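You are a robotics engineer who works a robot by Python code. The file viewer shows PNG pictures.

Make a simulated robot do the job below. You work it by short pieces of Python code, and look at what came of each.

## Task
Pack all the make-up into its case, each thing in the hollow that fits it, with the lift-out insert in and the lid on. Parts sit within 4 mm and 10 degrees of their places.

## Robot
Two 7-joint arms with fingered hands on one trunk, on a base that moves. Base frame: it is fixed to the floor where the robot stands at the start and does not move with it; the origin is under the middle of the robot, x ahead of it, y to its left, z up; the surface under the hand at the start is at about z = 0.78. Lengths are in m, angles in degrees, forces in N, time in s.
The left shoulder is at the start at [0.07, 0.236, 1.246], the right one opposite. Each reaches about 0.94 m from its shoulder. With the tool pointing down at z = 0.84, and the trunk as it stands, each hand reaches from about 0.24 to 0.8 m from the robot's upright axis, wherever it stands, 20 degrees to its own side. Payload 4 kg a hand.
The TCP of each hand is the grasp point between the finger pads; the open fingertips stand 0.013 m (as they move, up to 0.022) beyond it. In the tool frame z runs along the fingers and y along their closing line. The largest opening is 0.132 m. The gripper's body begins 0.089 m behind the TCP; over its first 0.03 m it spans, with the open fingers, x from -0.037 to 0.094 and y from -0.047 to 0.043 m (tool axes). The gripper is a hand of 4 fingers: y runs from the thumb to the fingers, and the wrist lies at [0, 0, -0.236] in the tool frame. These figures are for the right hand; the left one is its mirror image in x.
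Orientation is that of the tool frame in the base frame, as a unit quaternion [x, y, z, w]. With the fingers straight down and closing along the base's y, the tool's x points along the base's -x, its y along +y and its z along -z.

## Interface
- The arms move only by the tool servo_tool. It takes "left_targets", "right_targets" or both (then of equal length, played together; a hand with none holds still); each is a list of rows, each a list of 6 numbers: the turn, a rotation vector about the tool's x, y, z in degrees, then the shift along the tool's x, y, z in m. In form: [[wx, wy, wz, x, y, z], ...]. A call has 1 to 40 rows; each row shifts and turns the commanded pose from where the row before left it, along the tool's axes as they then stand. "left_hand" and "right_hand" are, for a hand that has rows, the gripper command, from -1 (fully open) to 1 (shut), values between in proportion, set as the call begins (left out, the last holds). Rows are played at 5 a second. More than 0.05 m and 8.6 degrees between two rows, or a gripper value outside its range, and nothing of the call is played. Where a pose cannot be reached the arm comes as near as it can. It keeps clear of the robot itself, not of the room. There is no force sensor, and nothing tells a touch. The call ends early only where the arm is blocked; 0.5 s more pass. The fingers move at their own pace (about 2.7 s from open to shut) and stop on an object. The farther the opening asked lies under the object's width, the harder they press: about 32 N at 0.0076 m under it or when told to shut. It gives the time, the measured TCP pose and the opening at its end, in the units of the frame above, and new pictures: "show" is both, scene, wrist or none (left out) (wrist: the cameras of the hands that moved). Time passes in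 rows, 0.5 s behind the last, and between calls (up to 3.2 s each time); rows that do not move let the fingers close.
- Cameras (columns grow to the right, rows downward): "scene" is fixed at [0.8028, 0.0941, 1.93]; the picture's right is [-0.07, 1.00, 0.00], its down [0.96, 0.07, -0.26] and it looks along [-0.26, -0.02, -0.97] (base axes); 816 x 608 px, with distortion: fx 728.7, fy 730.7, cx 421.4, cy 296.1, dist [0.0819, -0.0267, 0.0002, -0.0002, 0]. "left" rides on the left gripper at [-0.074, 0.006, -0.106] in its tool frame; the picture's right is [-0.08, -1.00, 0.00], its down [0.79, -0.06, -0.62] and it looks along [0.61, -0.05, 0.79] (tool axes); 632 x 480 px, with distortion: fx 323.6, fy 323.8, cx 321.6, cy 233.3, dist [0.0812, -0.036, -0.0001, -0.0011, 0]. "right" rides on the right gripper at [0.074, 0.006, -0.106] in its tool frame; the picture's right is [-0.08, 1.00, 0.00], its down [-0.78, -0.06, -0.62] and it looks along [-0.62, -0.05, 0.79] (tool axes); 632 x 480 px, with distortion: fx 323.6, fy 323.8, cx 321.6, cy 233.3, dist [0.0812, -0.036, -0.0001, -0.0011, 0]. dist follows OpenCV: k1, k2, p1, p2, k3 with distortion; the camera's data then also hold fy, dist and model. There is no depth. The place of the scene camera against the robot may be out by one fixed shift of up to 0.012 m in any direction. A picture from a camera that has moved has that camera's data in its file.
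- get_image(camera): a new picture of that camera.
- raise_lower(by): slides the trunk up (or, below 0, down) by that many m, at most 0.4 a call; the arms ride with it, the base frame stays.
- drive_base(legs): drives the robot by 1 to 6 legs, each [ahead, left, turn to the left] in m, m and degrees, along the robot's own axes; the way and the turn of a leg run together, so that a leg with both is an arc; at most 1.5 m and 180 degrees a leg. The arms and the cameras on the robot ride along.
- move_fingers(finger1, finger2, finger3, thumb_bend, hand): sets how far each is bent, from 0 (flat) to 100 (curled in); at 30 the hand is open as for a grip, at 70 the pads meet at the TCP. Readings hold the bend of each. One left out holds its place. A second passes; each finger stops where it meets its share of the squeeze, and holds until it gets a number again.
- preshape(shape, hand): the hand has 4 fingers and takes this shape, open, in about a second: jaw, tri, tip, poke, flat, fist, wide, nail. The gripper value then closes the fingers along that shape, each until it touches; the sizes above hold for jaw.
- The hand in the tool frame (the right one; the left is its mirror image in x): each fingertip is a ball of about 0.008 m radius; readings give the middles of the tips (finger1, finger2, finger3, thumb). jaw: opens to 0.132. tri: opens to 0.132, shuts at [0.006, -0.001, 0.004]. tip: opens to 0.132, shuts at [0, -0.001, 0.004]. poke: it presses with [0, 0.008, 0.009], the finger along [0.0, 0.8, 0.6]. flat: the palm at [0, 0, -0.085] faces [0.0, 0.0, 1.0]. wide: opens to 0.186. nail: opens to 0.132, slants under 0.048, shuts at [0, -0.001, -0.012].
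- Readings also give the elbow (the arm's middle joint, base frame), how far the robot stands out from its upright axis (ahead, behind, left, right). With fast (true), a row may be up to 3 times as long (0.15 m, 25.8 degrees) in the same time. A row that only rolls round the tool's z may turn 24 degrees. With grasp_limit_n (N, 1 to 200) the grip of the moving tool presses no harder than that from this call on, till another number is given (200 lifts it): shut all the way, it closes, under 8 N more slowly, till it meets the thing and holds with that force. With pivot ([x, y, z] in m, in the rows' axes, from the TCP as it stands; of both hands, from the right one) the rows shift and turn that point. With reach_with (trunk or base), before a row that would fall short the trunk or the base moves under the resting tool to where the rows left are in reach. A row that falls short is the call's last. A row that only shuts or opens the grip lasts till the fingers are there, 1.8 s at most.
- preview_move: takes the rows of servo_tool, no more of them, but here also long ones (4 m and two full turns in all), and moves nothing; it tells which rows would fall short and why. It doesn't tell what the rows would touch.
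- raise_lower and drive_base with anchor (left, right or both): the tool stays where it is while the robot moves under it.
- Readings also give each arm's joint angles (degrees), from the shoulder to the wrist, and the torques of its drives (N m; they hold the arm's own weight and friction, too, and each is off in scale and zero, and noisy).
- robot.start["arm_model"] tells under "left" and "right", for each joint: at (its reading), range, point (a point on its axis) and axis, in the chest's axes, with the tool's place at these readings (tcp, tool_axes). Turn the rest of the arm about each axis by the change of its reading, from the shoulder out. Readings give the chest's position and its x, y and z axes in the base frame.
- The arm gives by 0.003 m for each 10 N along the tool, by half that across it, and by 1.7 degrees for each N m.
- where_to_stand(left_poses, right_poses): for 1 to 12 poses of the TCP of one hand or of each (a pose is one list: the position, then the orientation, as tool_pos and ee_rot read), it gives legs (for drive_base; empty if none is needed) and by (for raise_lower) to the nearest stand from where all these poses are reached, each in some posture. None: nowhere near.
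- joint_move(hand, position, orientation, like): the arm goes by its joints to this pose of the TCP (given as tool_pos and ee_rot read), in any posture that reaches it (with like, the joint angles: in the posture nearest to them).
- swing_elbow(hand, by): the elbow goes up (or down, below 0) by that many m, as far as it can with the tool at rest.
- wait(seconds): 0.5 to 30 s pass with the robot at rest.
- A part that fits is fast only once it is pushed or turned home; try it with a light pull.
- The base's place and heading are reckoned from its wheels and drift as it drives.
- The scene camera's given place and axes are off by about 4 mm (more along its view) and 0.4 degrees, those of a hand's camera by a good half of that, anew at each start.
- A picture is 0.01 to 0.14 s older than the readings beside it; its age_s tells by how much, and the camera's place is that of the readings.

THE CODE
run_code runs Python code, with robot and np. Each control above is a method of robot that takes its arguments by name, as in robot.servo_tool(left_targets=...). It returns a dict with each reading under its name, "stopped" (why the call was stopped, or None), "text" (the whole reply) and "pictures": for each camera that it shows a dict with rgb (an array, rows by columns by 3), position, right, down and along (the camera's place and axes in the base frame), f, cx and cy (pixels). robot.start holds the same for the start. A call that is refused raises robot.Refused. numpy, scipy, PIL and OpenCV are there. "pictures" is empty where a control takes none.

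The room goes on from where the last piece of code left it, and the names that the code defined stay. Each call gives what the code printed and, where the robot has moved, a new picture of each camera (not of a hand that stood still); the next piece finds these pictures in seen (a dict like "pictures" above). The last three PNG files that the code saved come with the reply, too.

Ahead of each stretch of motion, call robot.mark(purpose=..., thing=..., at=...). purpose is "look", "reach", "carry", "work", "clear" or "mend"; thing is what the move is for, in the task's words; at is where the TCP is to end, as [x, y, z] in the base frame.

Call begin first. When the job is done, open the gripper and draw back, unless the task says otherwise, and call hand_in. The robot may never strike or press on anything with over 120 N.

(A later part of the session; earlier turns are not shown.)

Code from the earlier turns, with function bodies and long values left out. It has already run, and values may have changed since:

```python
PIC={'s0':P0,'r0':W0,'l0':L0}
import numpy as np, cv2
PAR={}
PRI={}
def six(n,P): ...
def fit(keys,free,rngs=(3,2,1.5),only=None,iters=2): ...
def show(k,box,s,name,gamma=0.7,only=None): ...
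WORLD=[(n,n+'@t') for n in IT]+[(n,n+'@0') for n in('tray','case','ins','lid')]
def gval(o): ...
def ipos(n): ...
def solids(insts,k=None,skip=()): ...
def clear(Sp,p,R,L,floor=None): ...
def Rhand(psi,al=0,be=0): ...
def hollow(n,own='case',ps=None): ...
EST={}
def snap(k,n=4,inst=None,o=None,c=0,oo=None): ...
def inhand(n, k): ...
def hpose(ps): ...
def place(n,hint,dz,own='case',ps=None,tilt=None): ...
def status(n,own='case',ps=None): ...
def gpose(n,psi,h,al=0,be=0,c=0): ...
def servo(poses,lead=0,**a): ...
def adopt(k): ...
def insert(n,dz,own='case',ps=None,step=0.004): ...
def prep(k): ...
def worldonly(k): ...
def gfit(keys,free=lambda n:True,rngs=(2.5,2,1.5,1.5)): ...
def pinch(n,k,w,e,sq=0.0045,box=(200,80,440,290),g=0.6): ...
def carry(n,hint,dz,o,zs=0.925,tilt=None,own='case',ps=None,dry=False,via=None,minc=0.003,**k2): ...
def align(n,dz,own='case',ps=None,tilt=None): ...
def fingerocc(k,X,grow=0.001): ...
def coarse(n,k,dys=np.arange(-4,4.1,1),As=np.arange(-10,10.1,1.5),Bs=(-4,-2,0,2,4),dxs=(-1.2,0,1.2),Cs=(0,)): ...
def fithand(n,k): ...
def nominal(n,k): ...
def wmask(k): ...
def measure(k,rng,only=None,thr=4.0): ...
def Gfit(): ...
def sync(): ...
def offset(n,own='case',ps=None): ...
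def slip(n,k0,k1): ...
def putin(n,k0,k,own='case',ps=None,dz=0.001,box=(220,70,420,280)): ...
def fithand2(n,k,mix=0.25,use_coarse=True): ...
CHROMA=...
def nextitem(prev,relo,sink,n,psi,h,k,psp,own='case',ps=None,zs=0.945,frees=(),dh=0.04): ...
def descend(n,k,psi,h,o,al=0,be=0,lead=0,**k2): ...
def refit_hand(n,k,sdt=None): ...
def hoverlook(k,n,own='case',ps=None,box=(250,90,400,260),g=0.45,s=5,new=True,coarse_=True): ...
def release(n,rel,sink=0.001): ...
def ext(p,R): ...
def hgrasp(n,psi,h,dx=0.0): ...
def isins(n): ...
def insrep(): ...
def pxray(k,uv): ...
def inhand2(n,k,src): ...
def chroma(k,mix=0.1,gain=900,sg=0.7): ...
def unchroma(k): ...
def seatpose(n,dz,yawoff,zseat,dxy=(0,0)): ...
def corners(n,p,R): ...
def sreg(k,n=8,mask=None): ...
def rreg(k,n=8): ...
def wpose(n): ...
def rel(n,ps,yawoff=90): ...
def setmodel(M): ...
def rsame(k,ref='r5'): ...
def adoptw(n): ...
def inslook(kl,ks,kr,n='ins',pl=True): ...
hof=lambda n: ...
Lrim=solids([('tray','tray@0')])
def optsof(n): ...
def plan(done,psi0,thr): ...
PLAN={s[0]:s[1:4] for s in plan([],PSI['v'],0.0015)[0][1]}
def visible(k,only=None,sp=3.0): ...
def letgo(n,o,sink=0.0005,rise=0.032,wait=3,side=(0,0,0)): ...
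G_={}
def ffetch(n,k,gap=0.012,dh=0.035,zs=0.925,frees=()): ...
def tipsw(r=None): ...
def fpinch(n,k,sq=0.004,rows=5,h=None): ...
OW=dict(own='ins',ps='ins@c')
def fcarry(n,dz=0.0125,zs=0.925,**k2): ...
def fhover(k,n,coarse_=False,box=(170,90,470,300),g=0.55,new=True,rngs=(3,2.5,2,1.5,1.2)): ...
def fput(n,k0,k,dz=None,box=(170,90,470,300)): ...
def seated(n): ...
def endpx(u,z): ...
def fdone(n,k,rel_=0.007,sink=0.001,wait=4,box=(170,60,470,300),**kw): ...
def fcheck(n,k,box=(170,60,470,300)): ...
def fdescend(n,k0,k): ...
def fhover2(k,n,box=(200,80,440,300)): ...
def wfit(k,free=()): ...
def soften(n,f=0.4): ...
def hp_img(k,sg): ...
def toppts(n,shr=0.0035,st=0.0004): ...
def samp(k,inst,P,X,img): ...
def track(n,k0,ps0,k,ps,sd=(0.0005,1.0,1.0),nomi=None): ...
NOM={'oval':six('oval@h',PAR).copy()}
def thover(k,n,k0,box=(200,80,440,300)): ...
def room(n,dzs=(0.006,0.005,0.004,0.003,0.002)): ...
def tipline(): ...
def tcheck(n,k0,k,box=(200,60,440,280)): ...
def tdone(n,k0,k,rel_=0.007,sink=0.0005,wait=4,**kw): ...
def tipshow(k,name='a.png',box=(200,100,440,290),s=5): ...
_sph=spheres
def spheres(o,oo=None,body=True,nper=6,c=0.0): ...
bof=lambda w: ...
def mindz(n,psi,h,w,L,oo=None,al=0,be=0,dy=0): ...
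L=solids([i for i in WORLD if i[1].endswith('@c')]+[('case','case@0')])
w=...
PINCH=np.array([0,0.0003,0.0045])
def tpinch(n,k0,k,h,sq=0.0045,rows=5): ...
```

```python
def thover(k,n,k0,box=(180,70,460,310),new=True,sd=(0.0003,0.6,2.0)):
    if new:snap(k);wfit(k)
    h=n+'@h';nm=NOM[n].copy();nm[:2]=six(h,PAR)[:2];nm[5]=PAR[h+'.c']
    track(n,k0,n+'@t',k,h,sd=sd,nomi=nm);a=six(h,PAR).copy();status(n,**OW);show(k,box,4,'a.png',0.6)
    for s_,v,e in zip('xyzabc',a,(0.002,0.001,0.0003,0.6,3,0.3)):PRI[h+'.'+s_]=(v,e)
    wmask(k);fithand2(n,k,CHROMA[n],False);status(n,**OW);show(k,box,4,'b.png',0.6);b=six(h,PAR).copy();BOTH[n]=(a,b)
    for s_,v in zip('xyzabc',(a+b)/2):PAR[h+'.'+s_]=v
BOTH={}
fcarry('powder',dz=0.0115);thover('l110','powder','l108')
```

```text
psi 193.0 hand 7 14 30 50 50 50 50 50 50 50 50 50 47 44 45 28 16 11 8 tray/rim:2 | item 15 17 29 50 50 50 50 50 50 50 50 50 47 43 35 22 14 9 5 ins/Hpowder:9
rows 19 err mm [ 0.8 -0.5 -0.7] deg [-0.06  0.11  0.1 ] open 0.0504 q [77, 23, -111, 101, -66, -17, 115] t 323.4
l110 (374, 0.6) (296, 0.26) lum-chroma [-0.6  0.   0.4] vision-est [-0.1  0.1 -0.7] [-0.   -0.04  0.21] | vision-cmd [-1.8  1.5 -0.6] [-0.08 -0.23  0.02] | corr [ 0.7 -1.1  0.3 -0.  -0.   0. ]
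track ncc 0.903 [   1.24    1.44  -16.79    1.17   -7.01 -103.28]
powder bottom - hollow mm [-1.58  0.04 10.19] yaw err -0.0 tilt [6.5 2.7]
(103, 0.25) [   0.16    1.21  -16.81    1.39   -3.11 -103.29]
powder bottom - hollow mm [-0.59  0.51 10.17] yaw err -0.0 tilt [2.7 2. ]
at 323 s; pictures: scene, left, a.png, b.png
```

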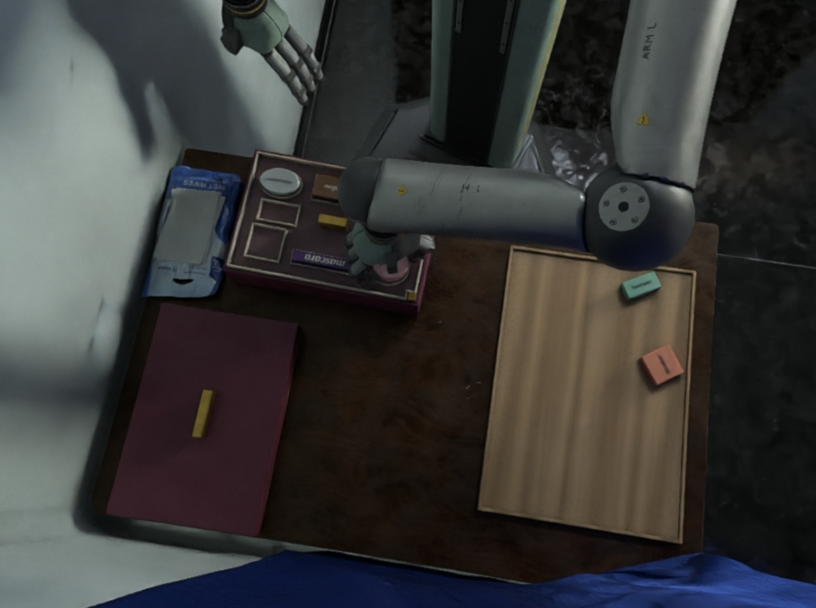

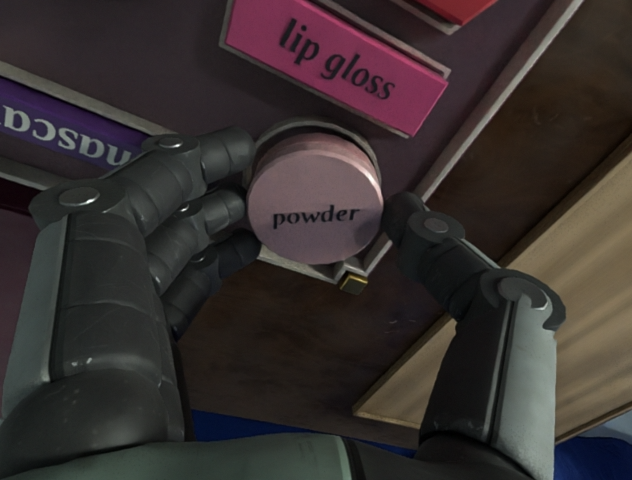

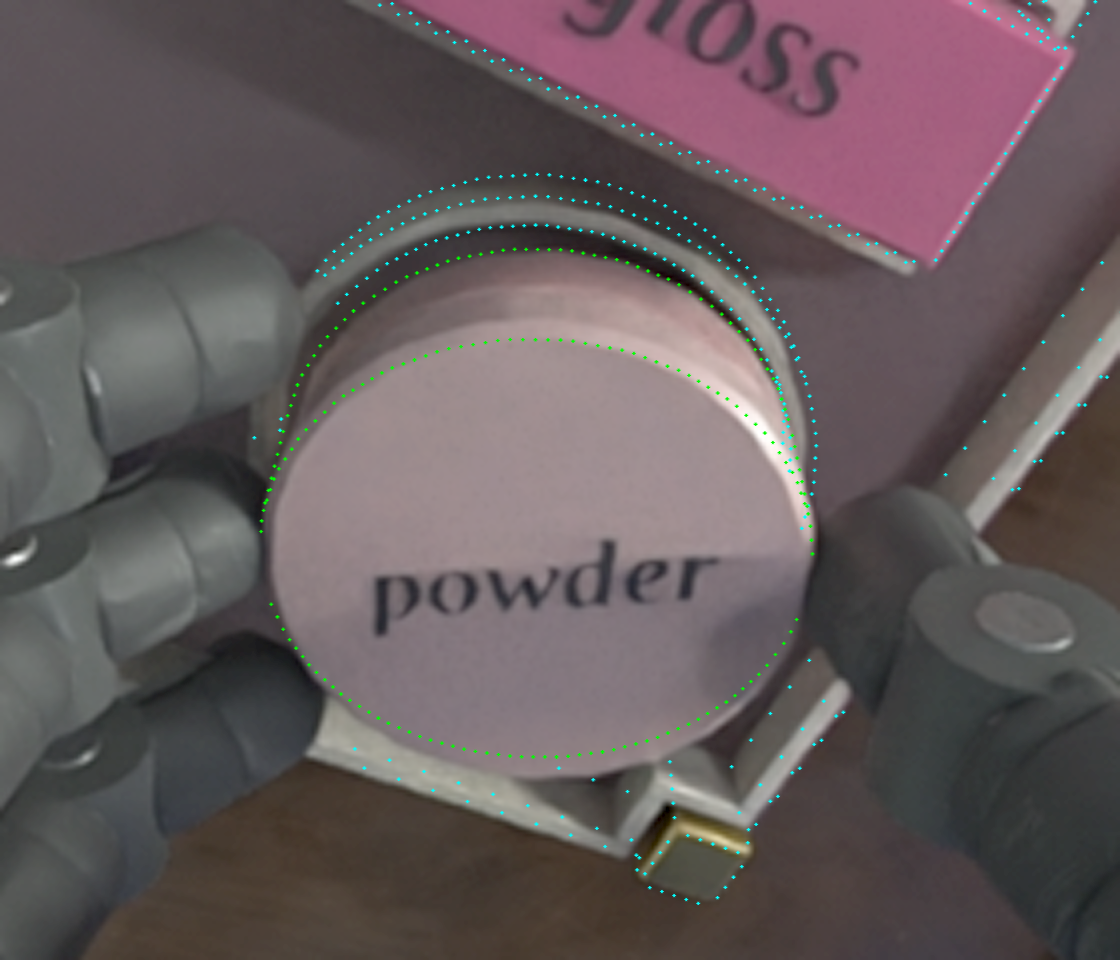

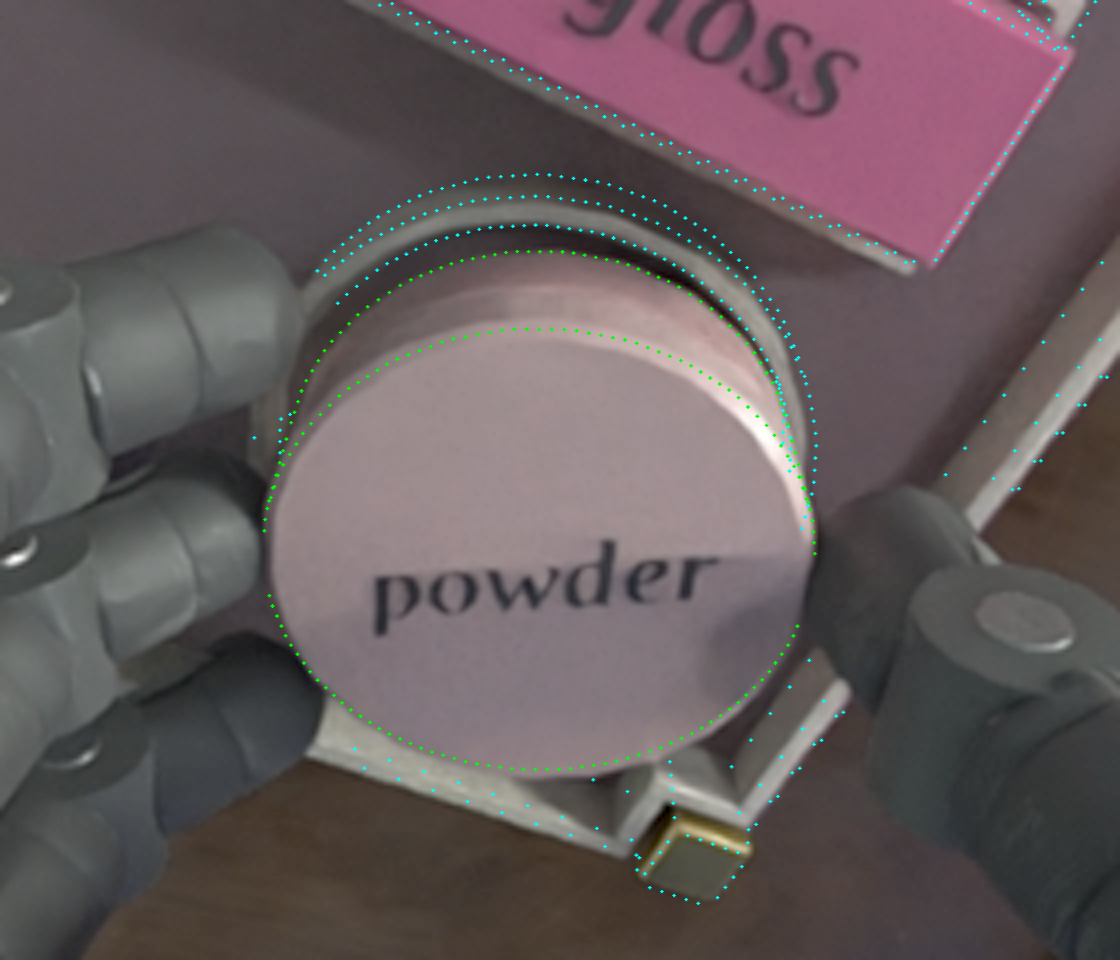

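```python
NOM['powder'][4]=-0.6
for s_,v in zip('xyzabc',NOM['powder']):PAR['powder@h.'+s_]=v
thover('l110','powder','l108',new=False,sd=(0.0002,0.3,0.15));status('powder',**OW)
```

```text
track ncc 0.891 [  -0.36    1.18  -16.85    0.22   -0.81 -103.3 ]
powder bottom - hollow mm [-0.09  0.66 10.14] yaw err 0.0 tilt [0.7 0.4]
(181, 0.25) [  -0.35    0.92  -16.66    0.01   -0.02 -103.31]
powder bottom - hollow mm [-0.16  0.91 10.32] yaw err 0.0 tilt [-0. -0.]
powder bottom - hollow mm [-0.12  0.79 10.23] yaw err -0.0 tilt [0.3 0.2]
at 323 s; pictures: a.png, b.png
```

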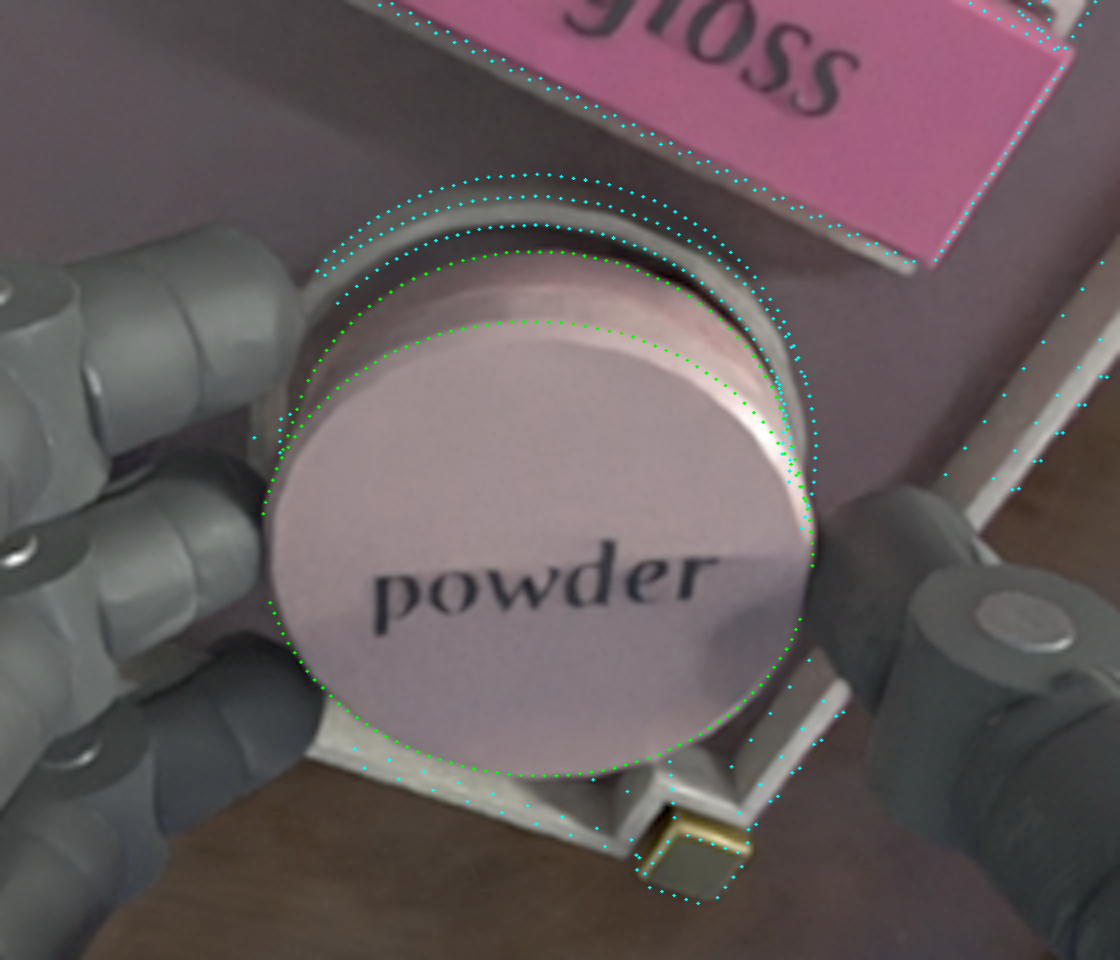

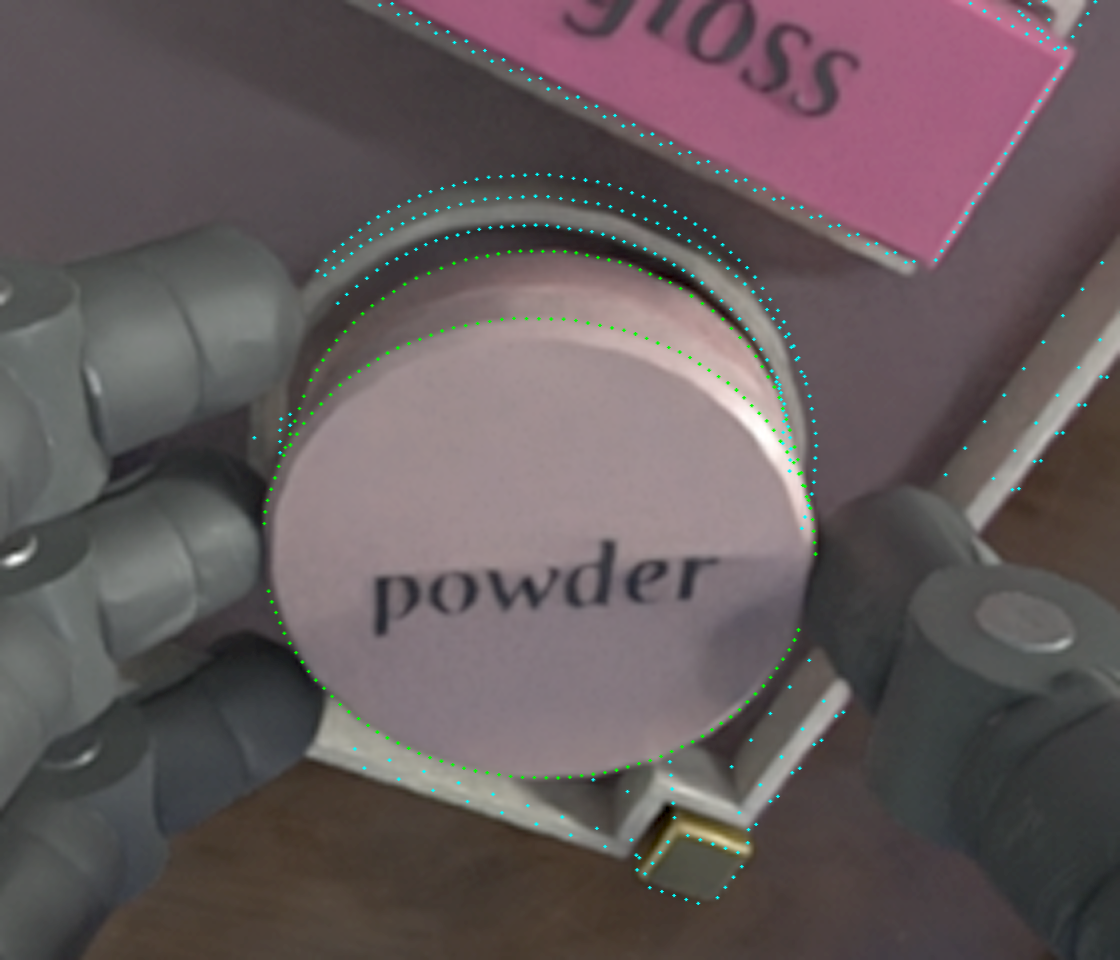

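```python
def tput(n,k0,k,dz=0.003,box=(180,70,460,310)):
    insert(n,dz,step=0.003,**OW);snap(k);wfit(k);h=n+'@h';a=six(h,PAR).copy();track(n,k0,n+'@t',k,h,sd=(0.0003,0.3,0.2));print('moved in hand',((six(h,PAR)-a)*[1e3,1e3,1e3,1,1,1]).round(1));status(n,**OW);show(k,box,4,'a.png',0.6)
tput('powder','l108','l111')
```

```text
rows 5 err mm [ 1.8 -1.6 -0.2] deg [-0.17  0.14 -0.11] open 0.0503 q [76, 23, -111, 100, -66, -18, 114] t 324.7
l111 (314, 0.48) (287, 0.27) lum-chroma [-0.4 -0.1 -0.1] vision-est [ 0.4 -0.1  0.8] [-0.07 -0.03 -0.07] | vision-cmd [-1.4  1.3  0.2] [-0.16 -0.26 -0.05] | corr [ 1.9 -0.1 -0.8  0.  -0.1  0. ]
track ncc 0.897 [  -0.97    1.42  -17.37    0.54   -0.83 -103.91]
moved in hand [-0.6  0.4 -0.6  0.4 -0.4 -0.6]
powder bottom - hollow mm [ 1.05 -0.37  3.2 ] yaw err -0.0 tilt [0.6 0.7]
at 325 s; pictures: scene, left, a.png
```

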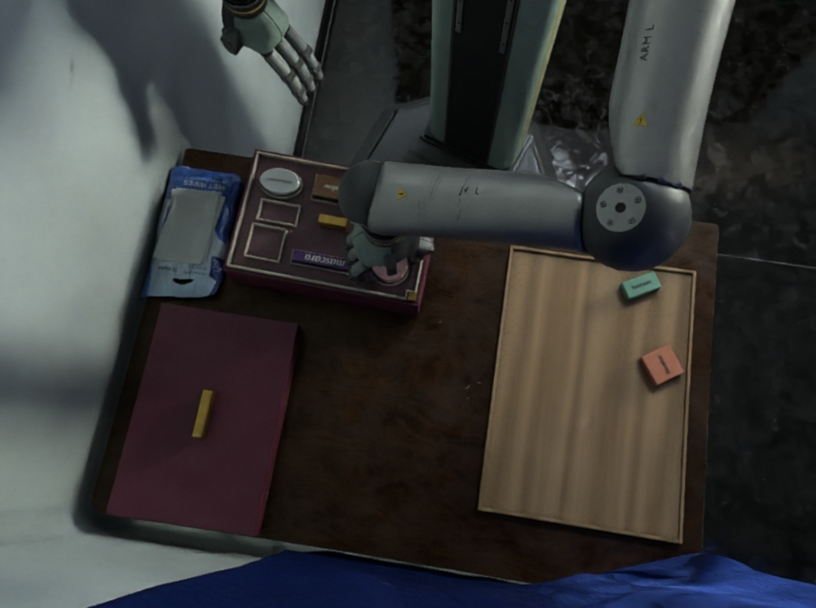

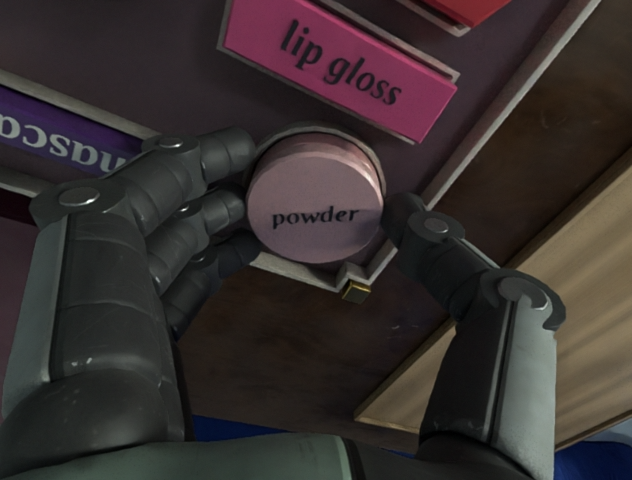

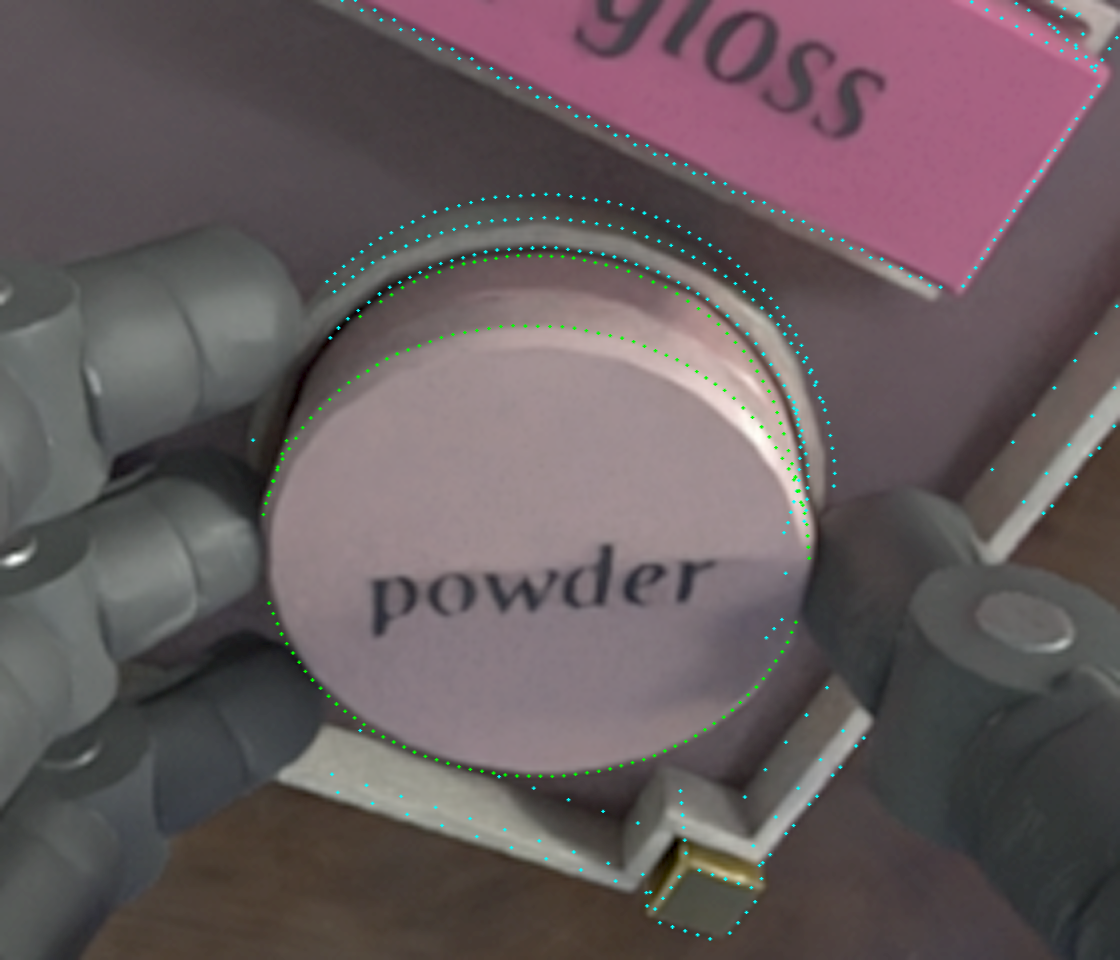

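```python
tdone('powder','l108','l112',rel_=0.0055,sink=0.0006)
```

```text
rows 8 err mm [-1.3 -1.1 -1.9] deg [-0.1   0.17 -0.04] open 0.0617 q [79, 24, -109, 104, -69, -16, 118] t 327.5
[0.0376, 0.039, 0.038, -0.0409]
l112 (475, 0.42) (398, 0.4) lum-chroma [-0.5 -0.1  0.4] vision-est [-0.7 -0.7 -2.2] [0.09 0.02 0.08] | vision-cmd [-2.3  0.7 -1.9] [-0.07 -0.24  0.03] | corr [ 0.9 -1.4  1.5 -0.  -0.   0. ]
track ncc 0.965 [473.56  11.06 852.52  -0.89   2.68  90.46]
powder rel. hollow mm [ 0.1 -0.8 -0.5] tilt [-0.9  2.7] yaw 0.0
track ncc 0.963 [474.03  11.24 852.97   0.     0.    90.45]
as seated [ 0.6 -0.6 -0. ]
at 328 s; pictures: scene, left, b.png
```

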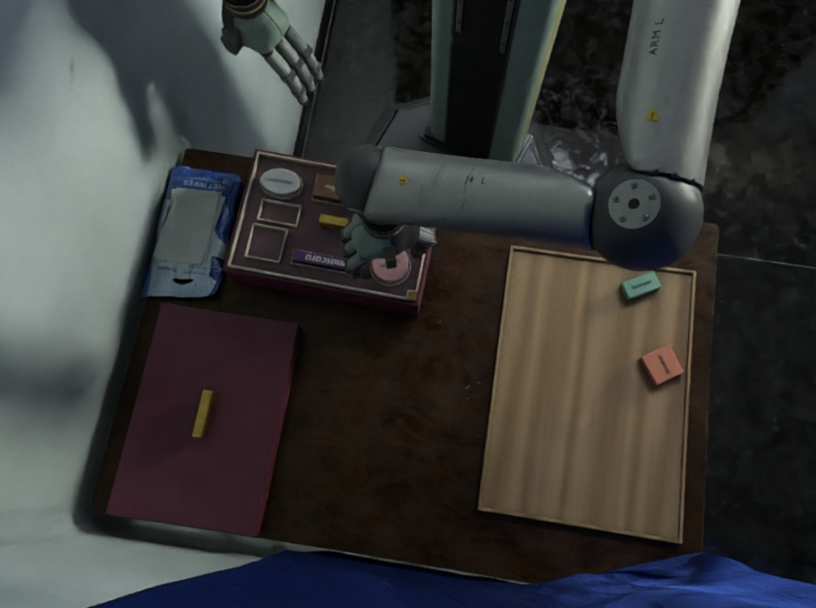

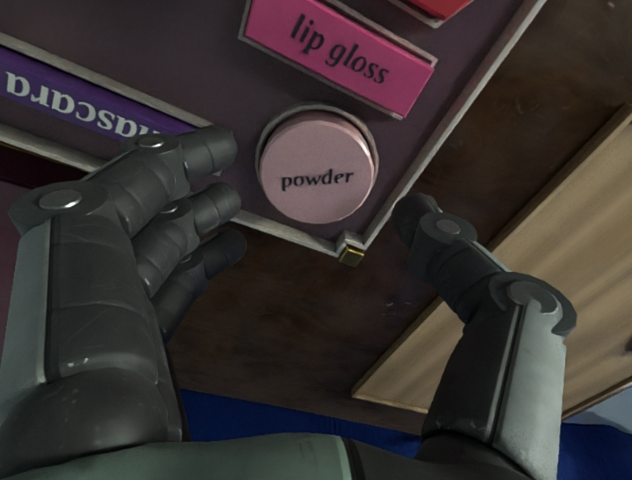

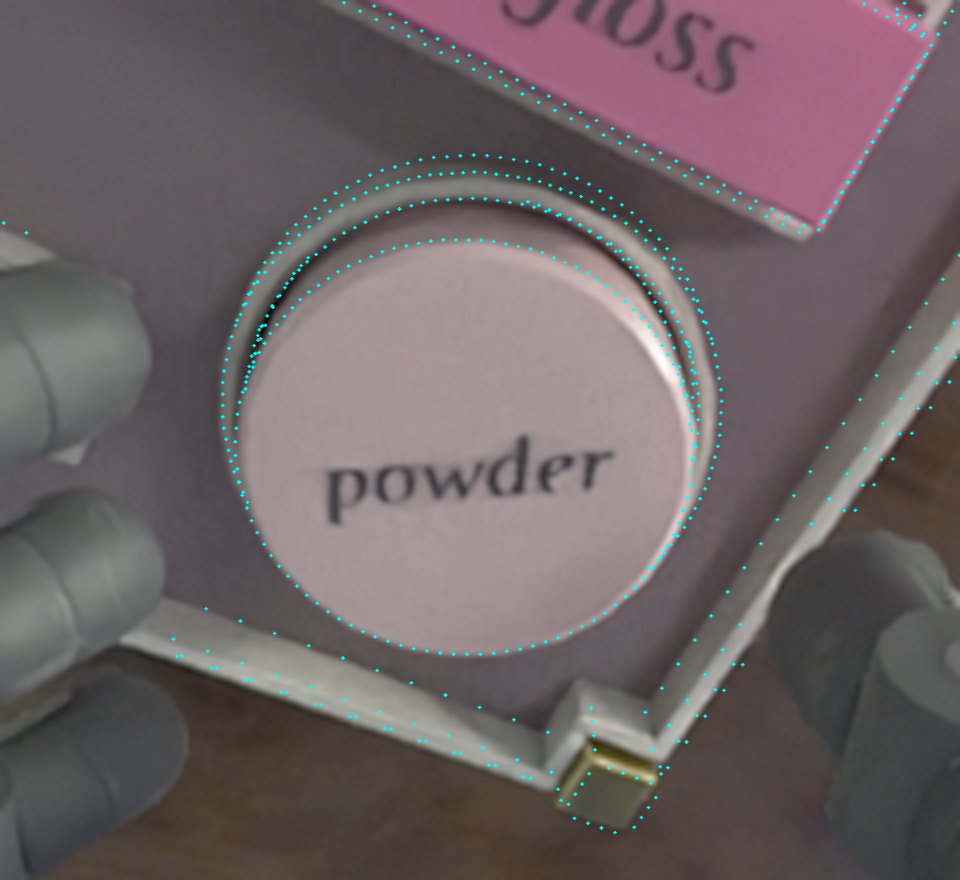

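```python
print(PLAN['hair'],PLAN['orange']);ffetch('hair','l113')
```

```text
(np.float64(204.0), 172.9, np.float64(56.1)) (np.float64(209.0), 172.9, np.float64(48.0))
28 33 38 39 41 50 50 50 50 50 50 50 50 36 30 26 hair/body:1 | 22.4 hair/body:3
rows 16 err mm [-1.  -0.6 -1. ] deg [ 0.14 -0.09 -0.35] open 0.0673 q [68, 87, -122, 116, -40, -23, 68] t 331.6
l113 (422, 0.27) vision-est [-0.5  0.4 -0.1] [ 0.28 -0.08 -0.13] | vision-cmd [-0.9  1.8 -0.7] [ 0.2  -0.29 -0.3 ] | corr [ 1.4  0.1  0.2  0.  -0.   0. ]
[0.4643 0.4107 0.7885] 114.1 was [0.4642 0.4107 0.7885] 114.0
at 332 s; pictures: scene, left, a.png
```

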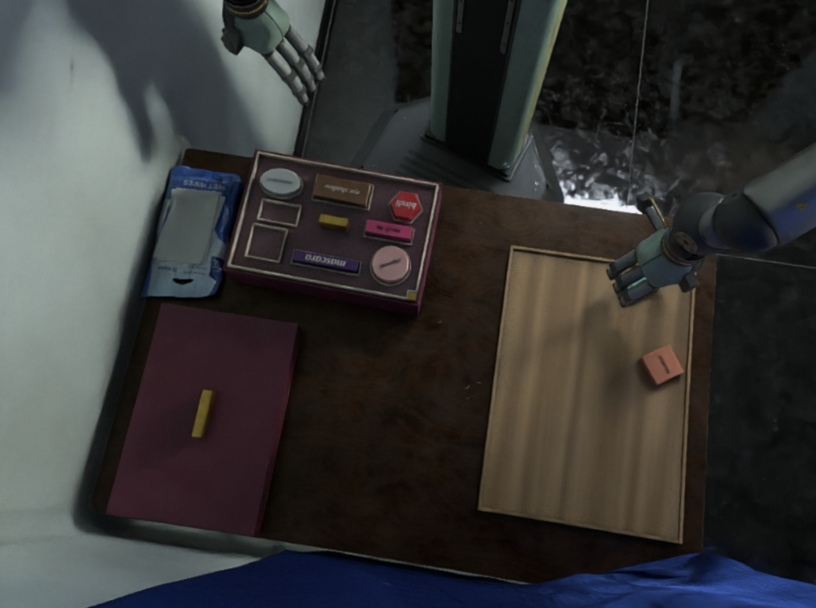

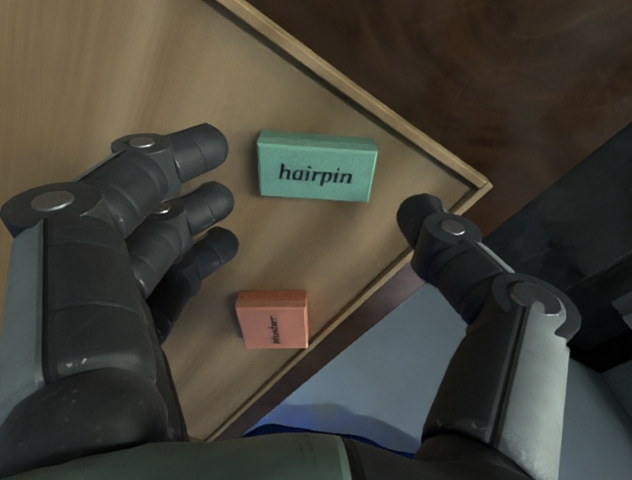

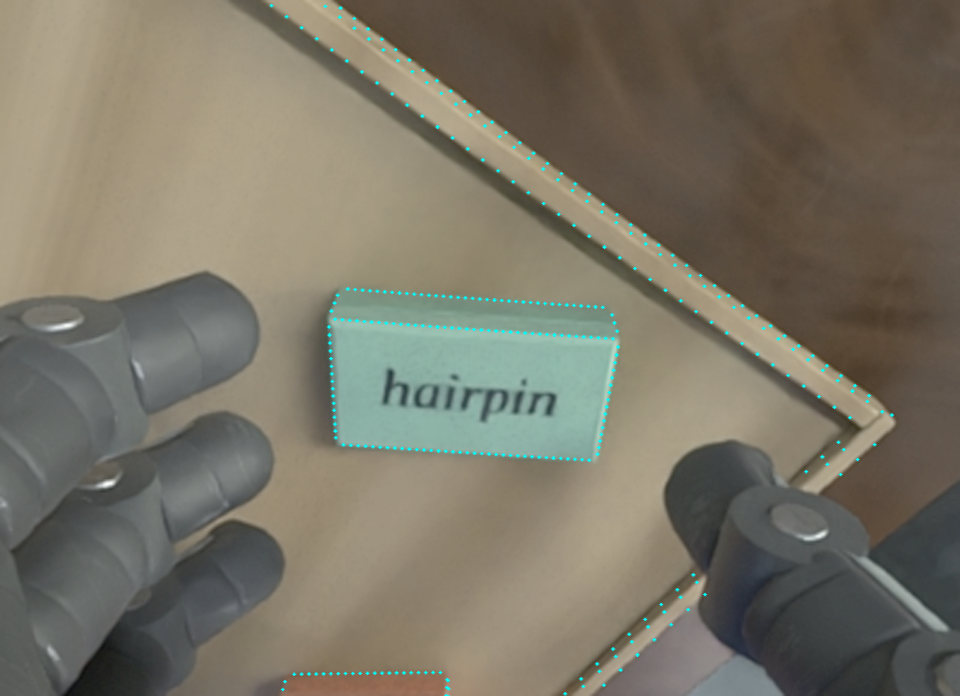

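```python
PINCH=np.array([0,0.0008,0.0045]);G_['hair']['h']=0.0112
fdescend('hair','l113','l114')
assert abs(PAR['hair:a1']-0.028)<0.0008 and abs(PAR['hair:hb']-0.0155)<0.0015
tpinch('hair','l114','l115',0.0112,sq=0.004)
```

```text
rows 6 err mm [-0.3 -0.  -1.6] deg [-0.34 -0.07  0.3 ] open 0.0673 q [63, 82, -123, 111, -32, -21, 68] t 333.2
l114 (430, 0.3) vision-est [ 0.8  0.4 -0.8] [-0.22 -0.03  0.24] | vision-cmd [ 0.1  2.3 -1.5] [-0.03 -0.32 -0.06] | corr [ 0.1  0.8  1.3 -0.  -0.   0. ]
11 pics {'hair:a1': (28.0, 27.9), 'hair:hb': (15.5, 15.7), 'hair:b1': (13.9, 13.9)}
tips rel. item (hand x,y) / height [[22.5, 40.9, 10.5], [-0.9, 41.6, 10.1], [-24.1, 41.3, 10.0], [-0.4, -43.1, 11.4]]
shift [-0.6 -0.1  0.3]
rows 5 err mm [-1.3 -2.1  0. ] deg [-0.22 -0.07 -0.05] open 0.0499 q [64, 82, -123, 111, -33, -22, 68] t 335.3
[0.031, 0.0359, 0.0305, -0.0352]
l115 (271, 0.47) vision-est [-0.3 -0.6  0.6] [-0.12  0.04 -0.02] | vision-cmd [-0.2  1.7 -0.8] [-0.15 -0.29 -0.08] | corr [ 1.4 -0.3 -0.  -0.  -0.   0. ]
[ -0.23   0.15 -16.31  -0.31   0.15 -90.41]
track ncc 0.982 [ -0.51   1.8  -16.48  -0.32   0.35 -90.56]
tip heights [11.3 10.2 11.  12.2]
at 335 s; pictures: scene, left, b.png, a.png
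```

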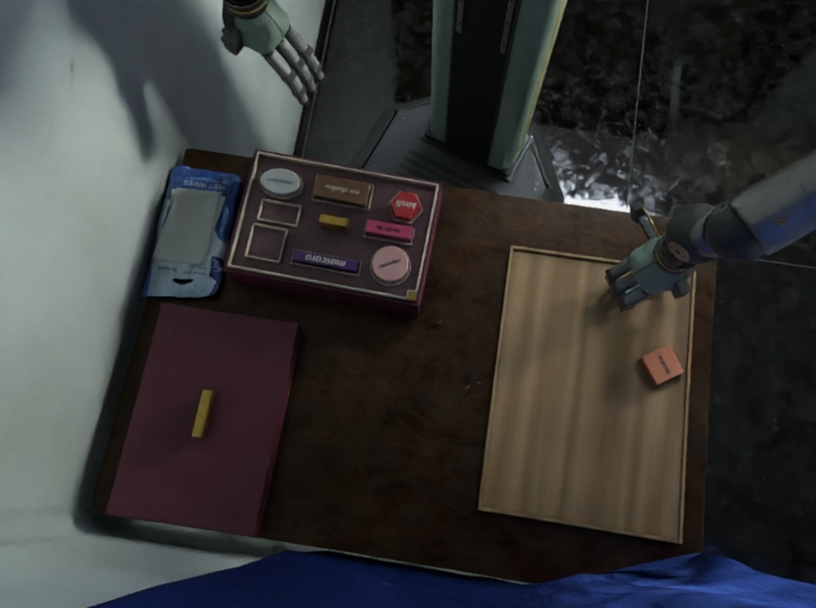

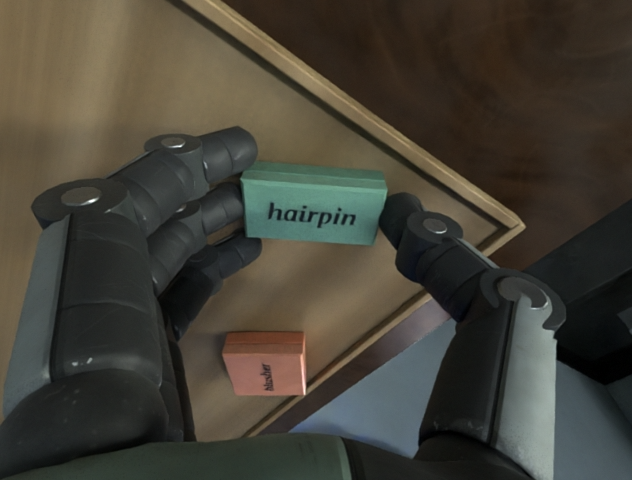

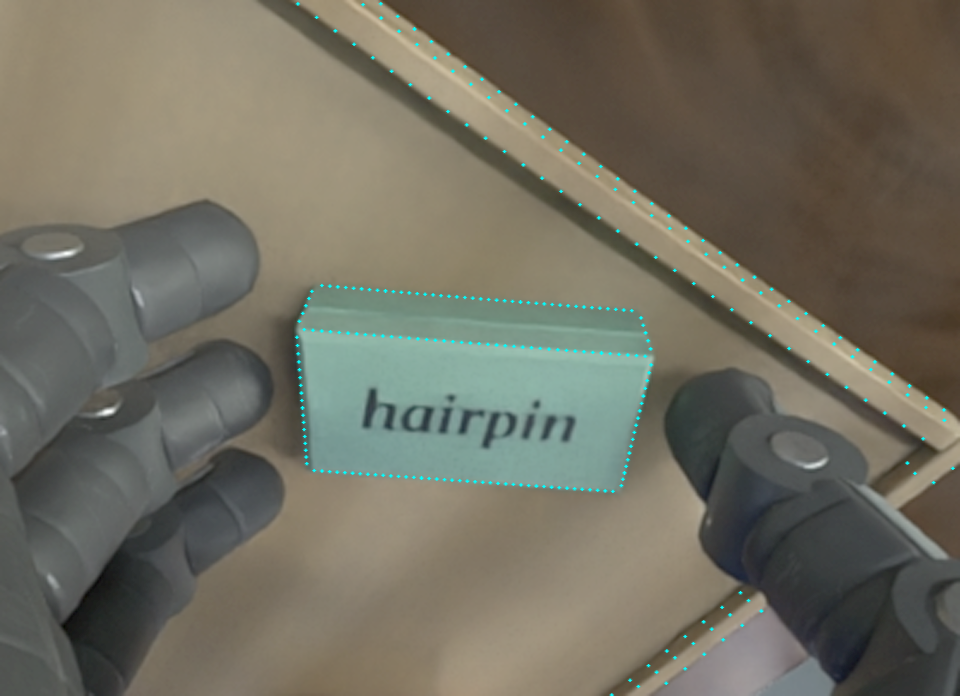

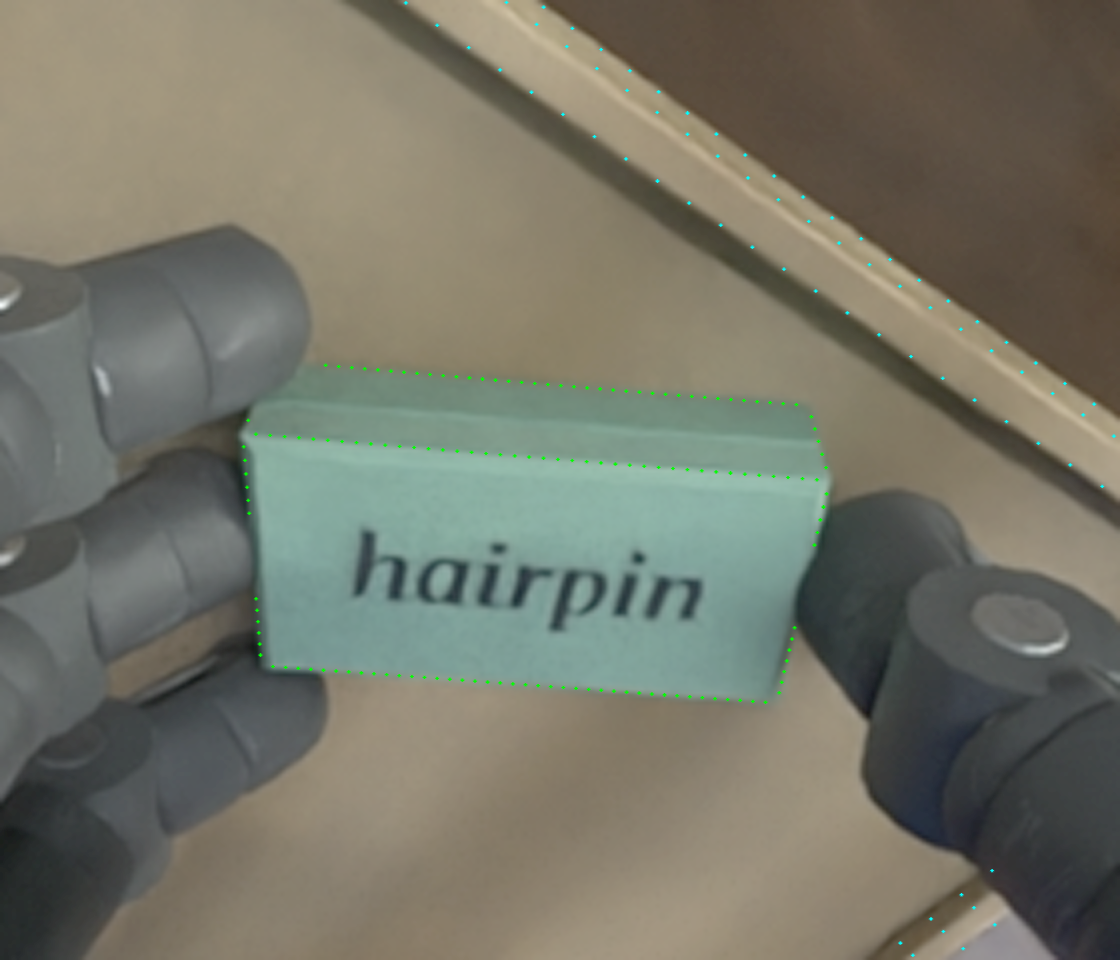

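```python
L=solids([i for i in WORLD if i[1].endswith('@c')]+[('case','case@0')])
for dz in(0.006,0.004,0.003):
    pp,Rp,psi=place('hair',172.9,dz,**OW);Sp=spheres(0.0555,0.047,c=0.0005)
    print(dz,clear(Sp,pp,Rp,L),clear(Sp,pp,Rp,[l for l in L if l[0].startswith('oval')]),clear(spheres(0.061),pp,Rp,L))
fcarry('hair',dz=0.0115);thover('l116','hair','l114',sd=(0.0002,0.3,0.3));status('hair',**OW)
```

```text
0.006 (np.float64(0.0017216592386429608), 'oval/body:0') (np.float64(0.0017216592386429608), 'oval/body:0') (np.float64(0.0034186490412218473), 'ins/Horange:2')
0.004 (np.float64(0.001230750989565284), 'oval/body:0') (np.float64(0.001230750989565284), 'oval/body:0') (np.float64(0.001431148705389281), 'ins/Horange:2')
0.003 (np.float64(0.00040810071378189535), 'ins/Horange:2') (np.float64(0.0011443109195110228), 'oval/body:0') (np.float64(0.00043966725520280716), 'ins/Horange:2')
psi 173.5 hand 11 17 32 50 50 50 50 50 50 50 50 50 42 41 40 31 31 30 27 24 14 9 6 oval/body:0 | item 11 13 27 50 50 50 50 50 50 50 50 50 39 37 37 27 27 27 25 27 15 9 5 ins/Hhair:9
rows 23 err mm [-0.9  0.2  0.2] deg [0.08 0.09 0.01] open 0.0504 q [77, -9, -112, 75, -67, -7, 103] t 341.0
l116 (910, 0.48) (984, 0.5) lum-chroma [ 0.   0.4 -0.5] vision-est [-2.5  0.4  1.1] [0.22 0.11 0.18] | vision-cmd [-4.8  2.2  1.1] [ 0.14 -0.12  0.  ] | corr [-0.5 -0.5 -1.9 -0.1 -0.1  0.1]
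track ncc 0.947 [ -0.66   1.28 -17.06  -0.1    0.03 -90.83]
hair bottom - hollow mm [-2.34  0.99 12.05] yaw err -0.08 tilt [ 0.4 -0. ]
(107, 0.26) [ -0.29   1.19 -16.79   0.29   0.59 -90.64]
hair bottom - hollow mm [-2.69  1.12 12.33] yaw err 0.1 tilt [-0.1  0.4]
hair bottom - hollow mm [-2.52  1.05 12.19] yaw err 0.01 tilt [0.2 0.2]
at 341 s; pictures: scene, left, a.png, b.png
```

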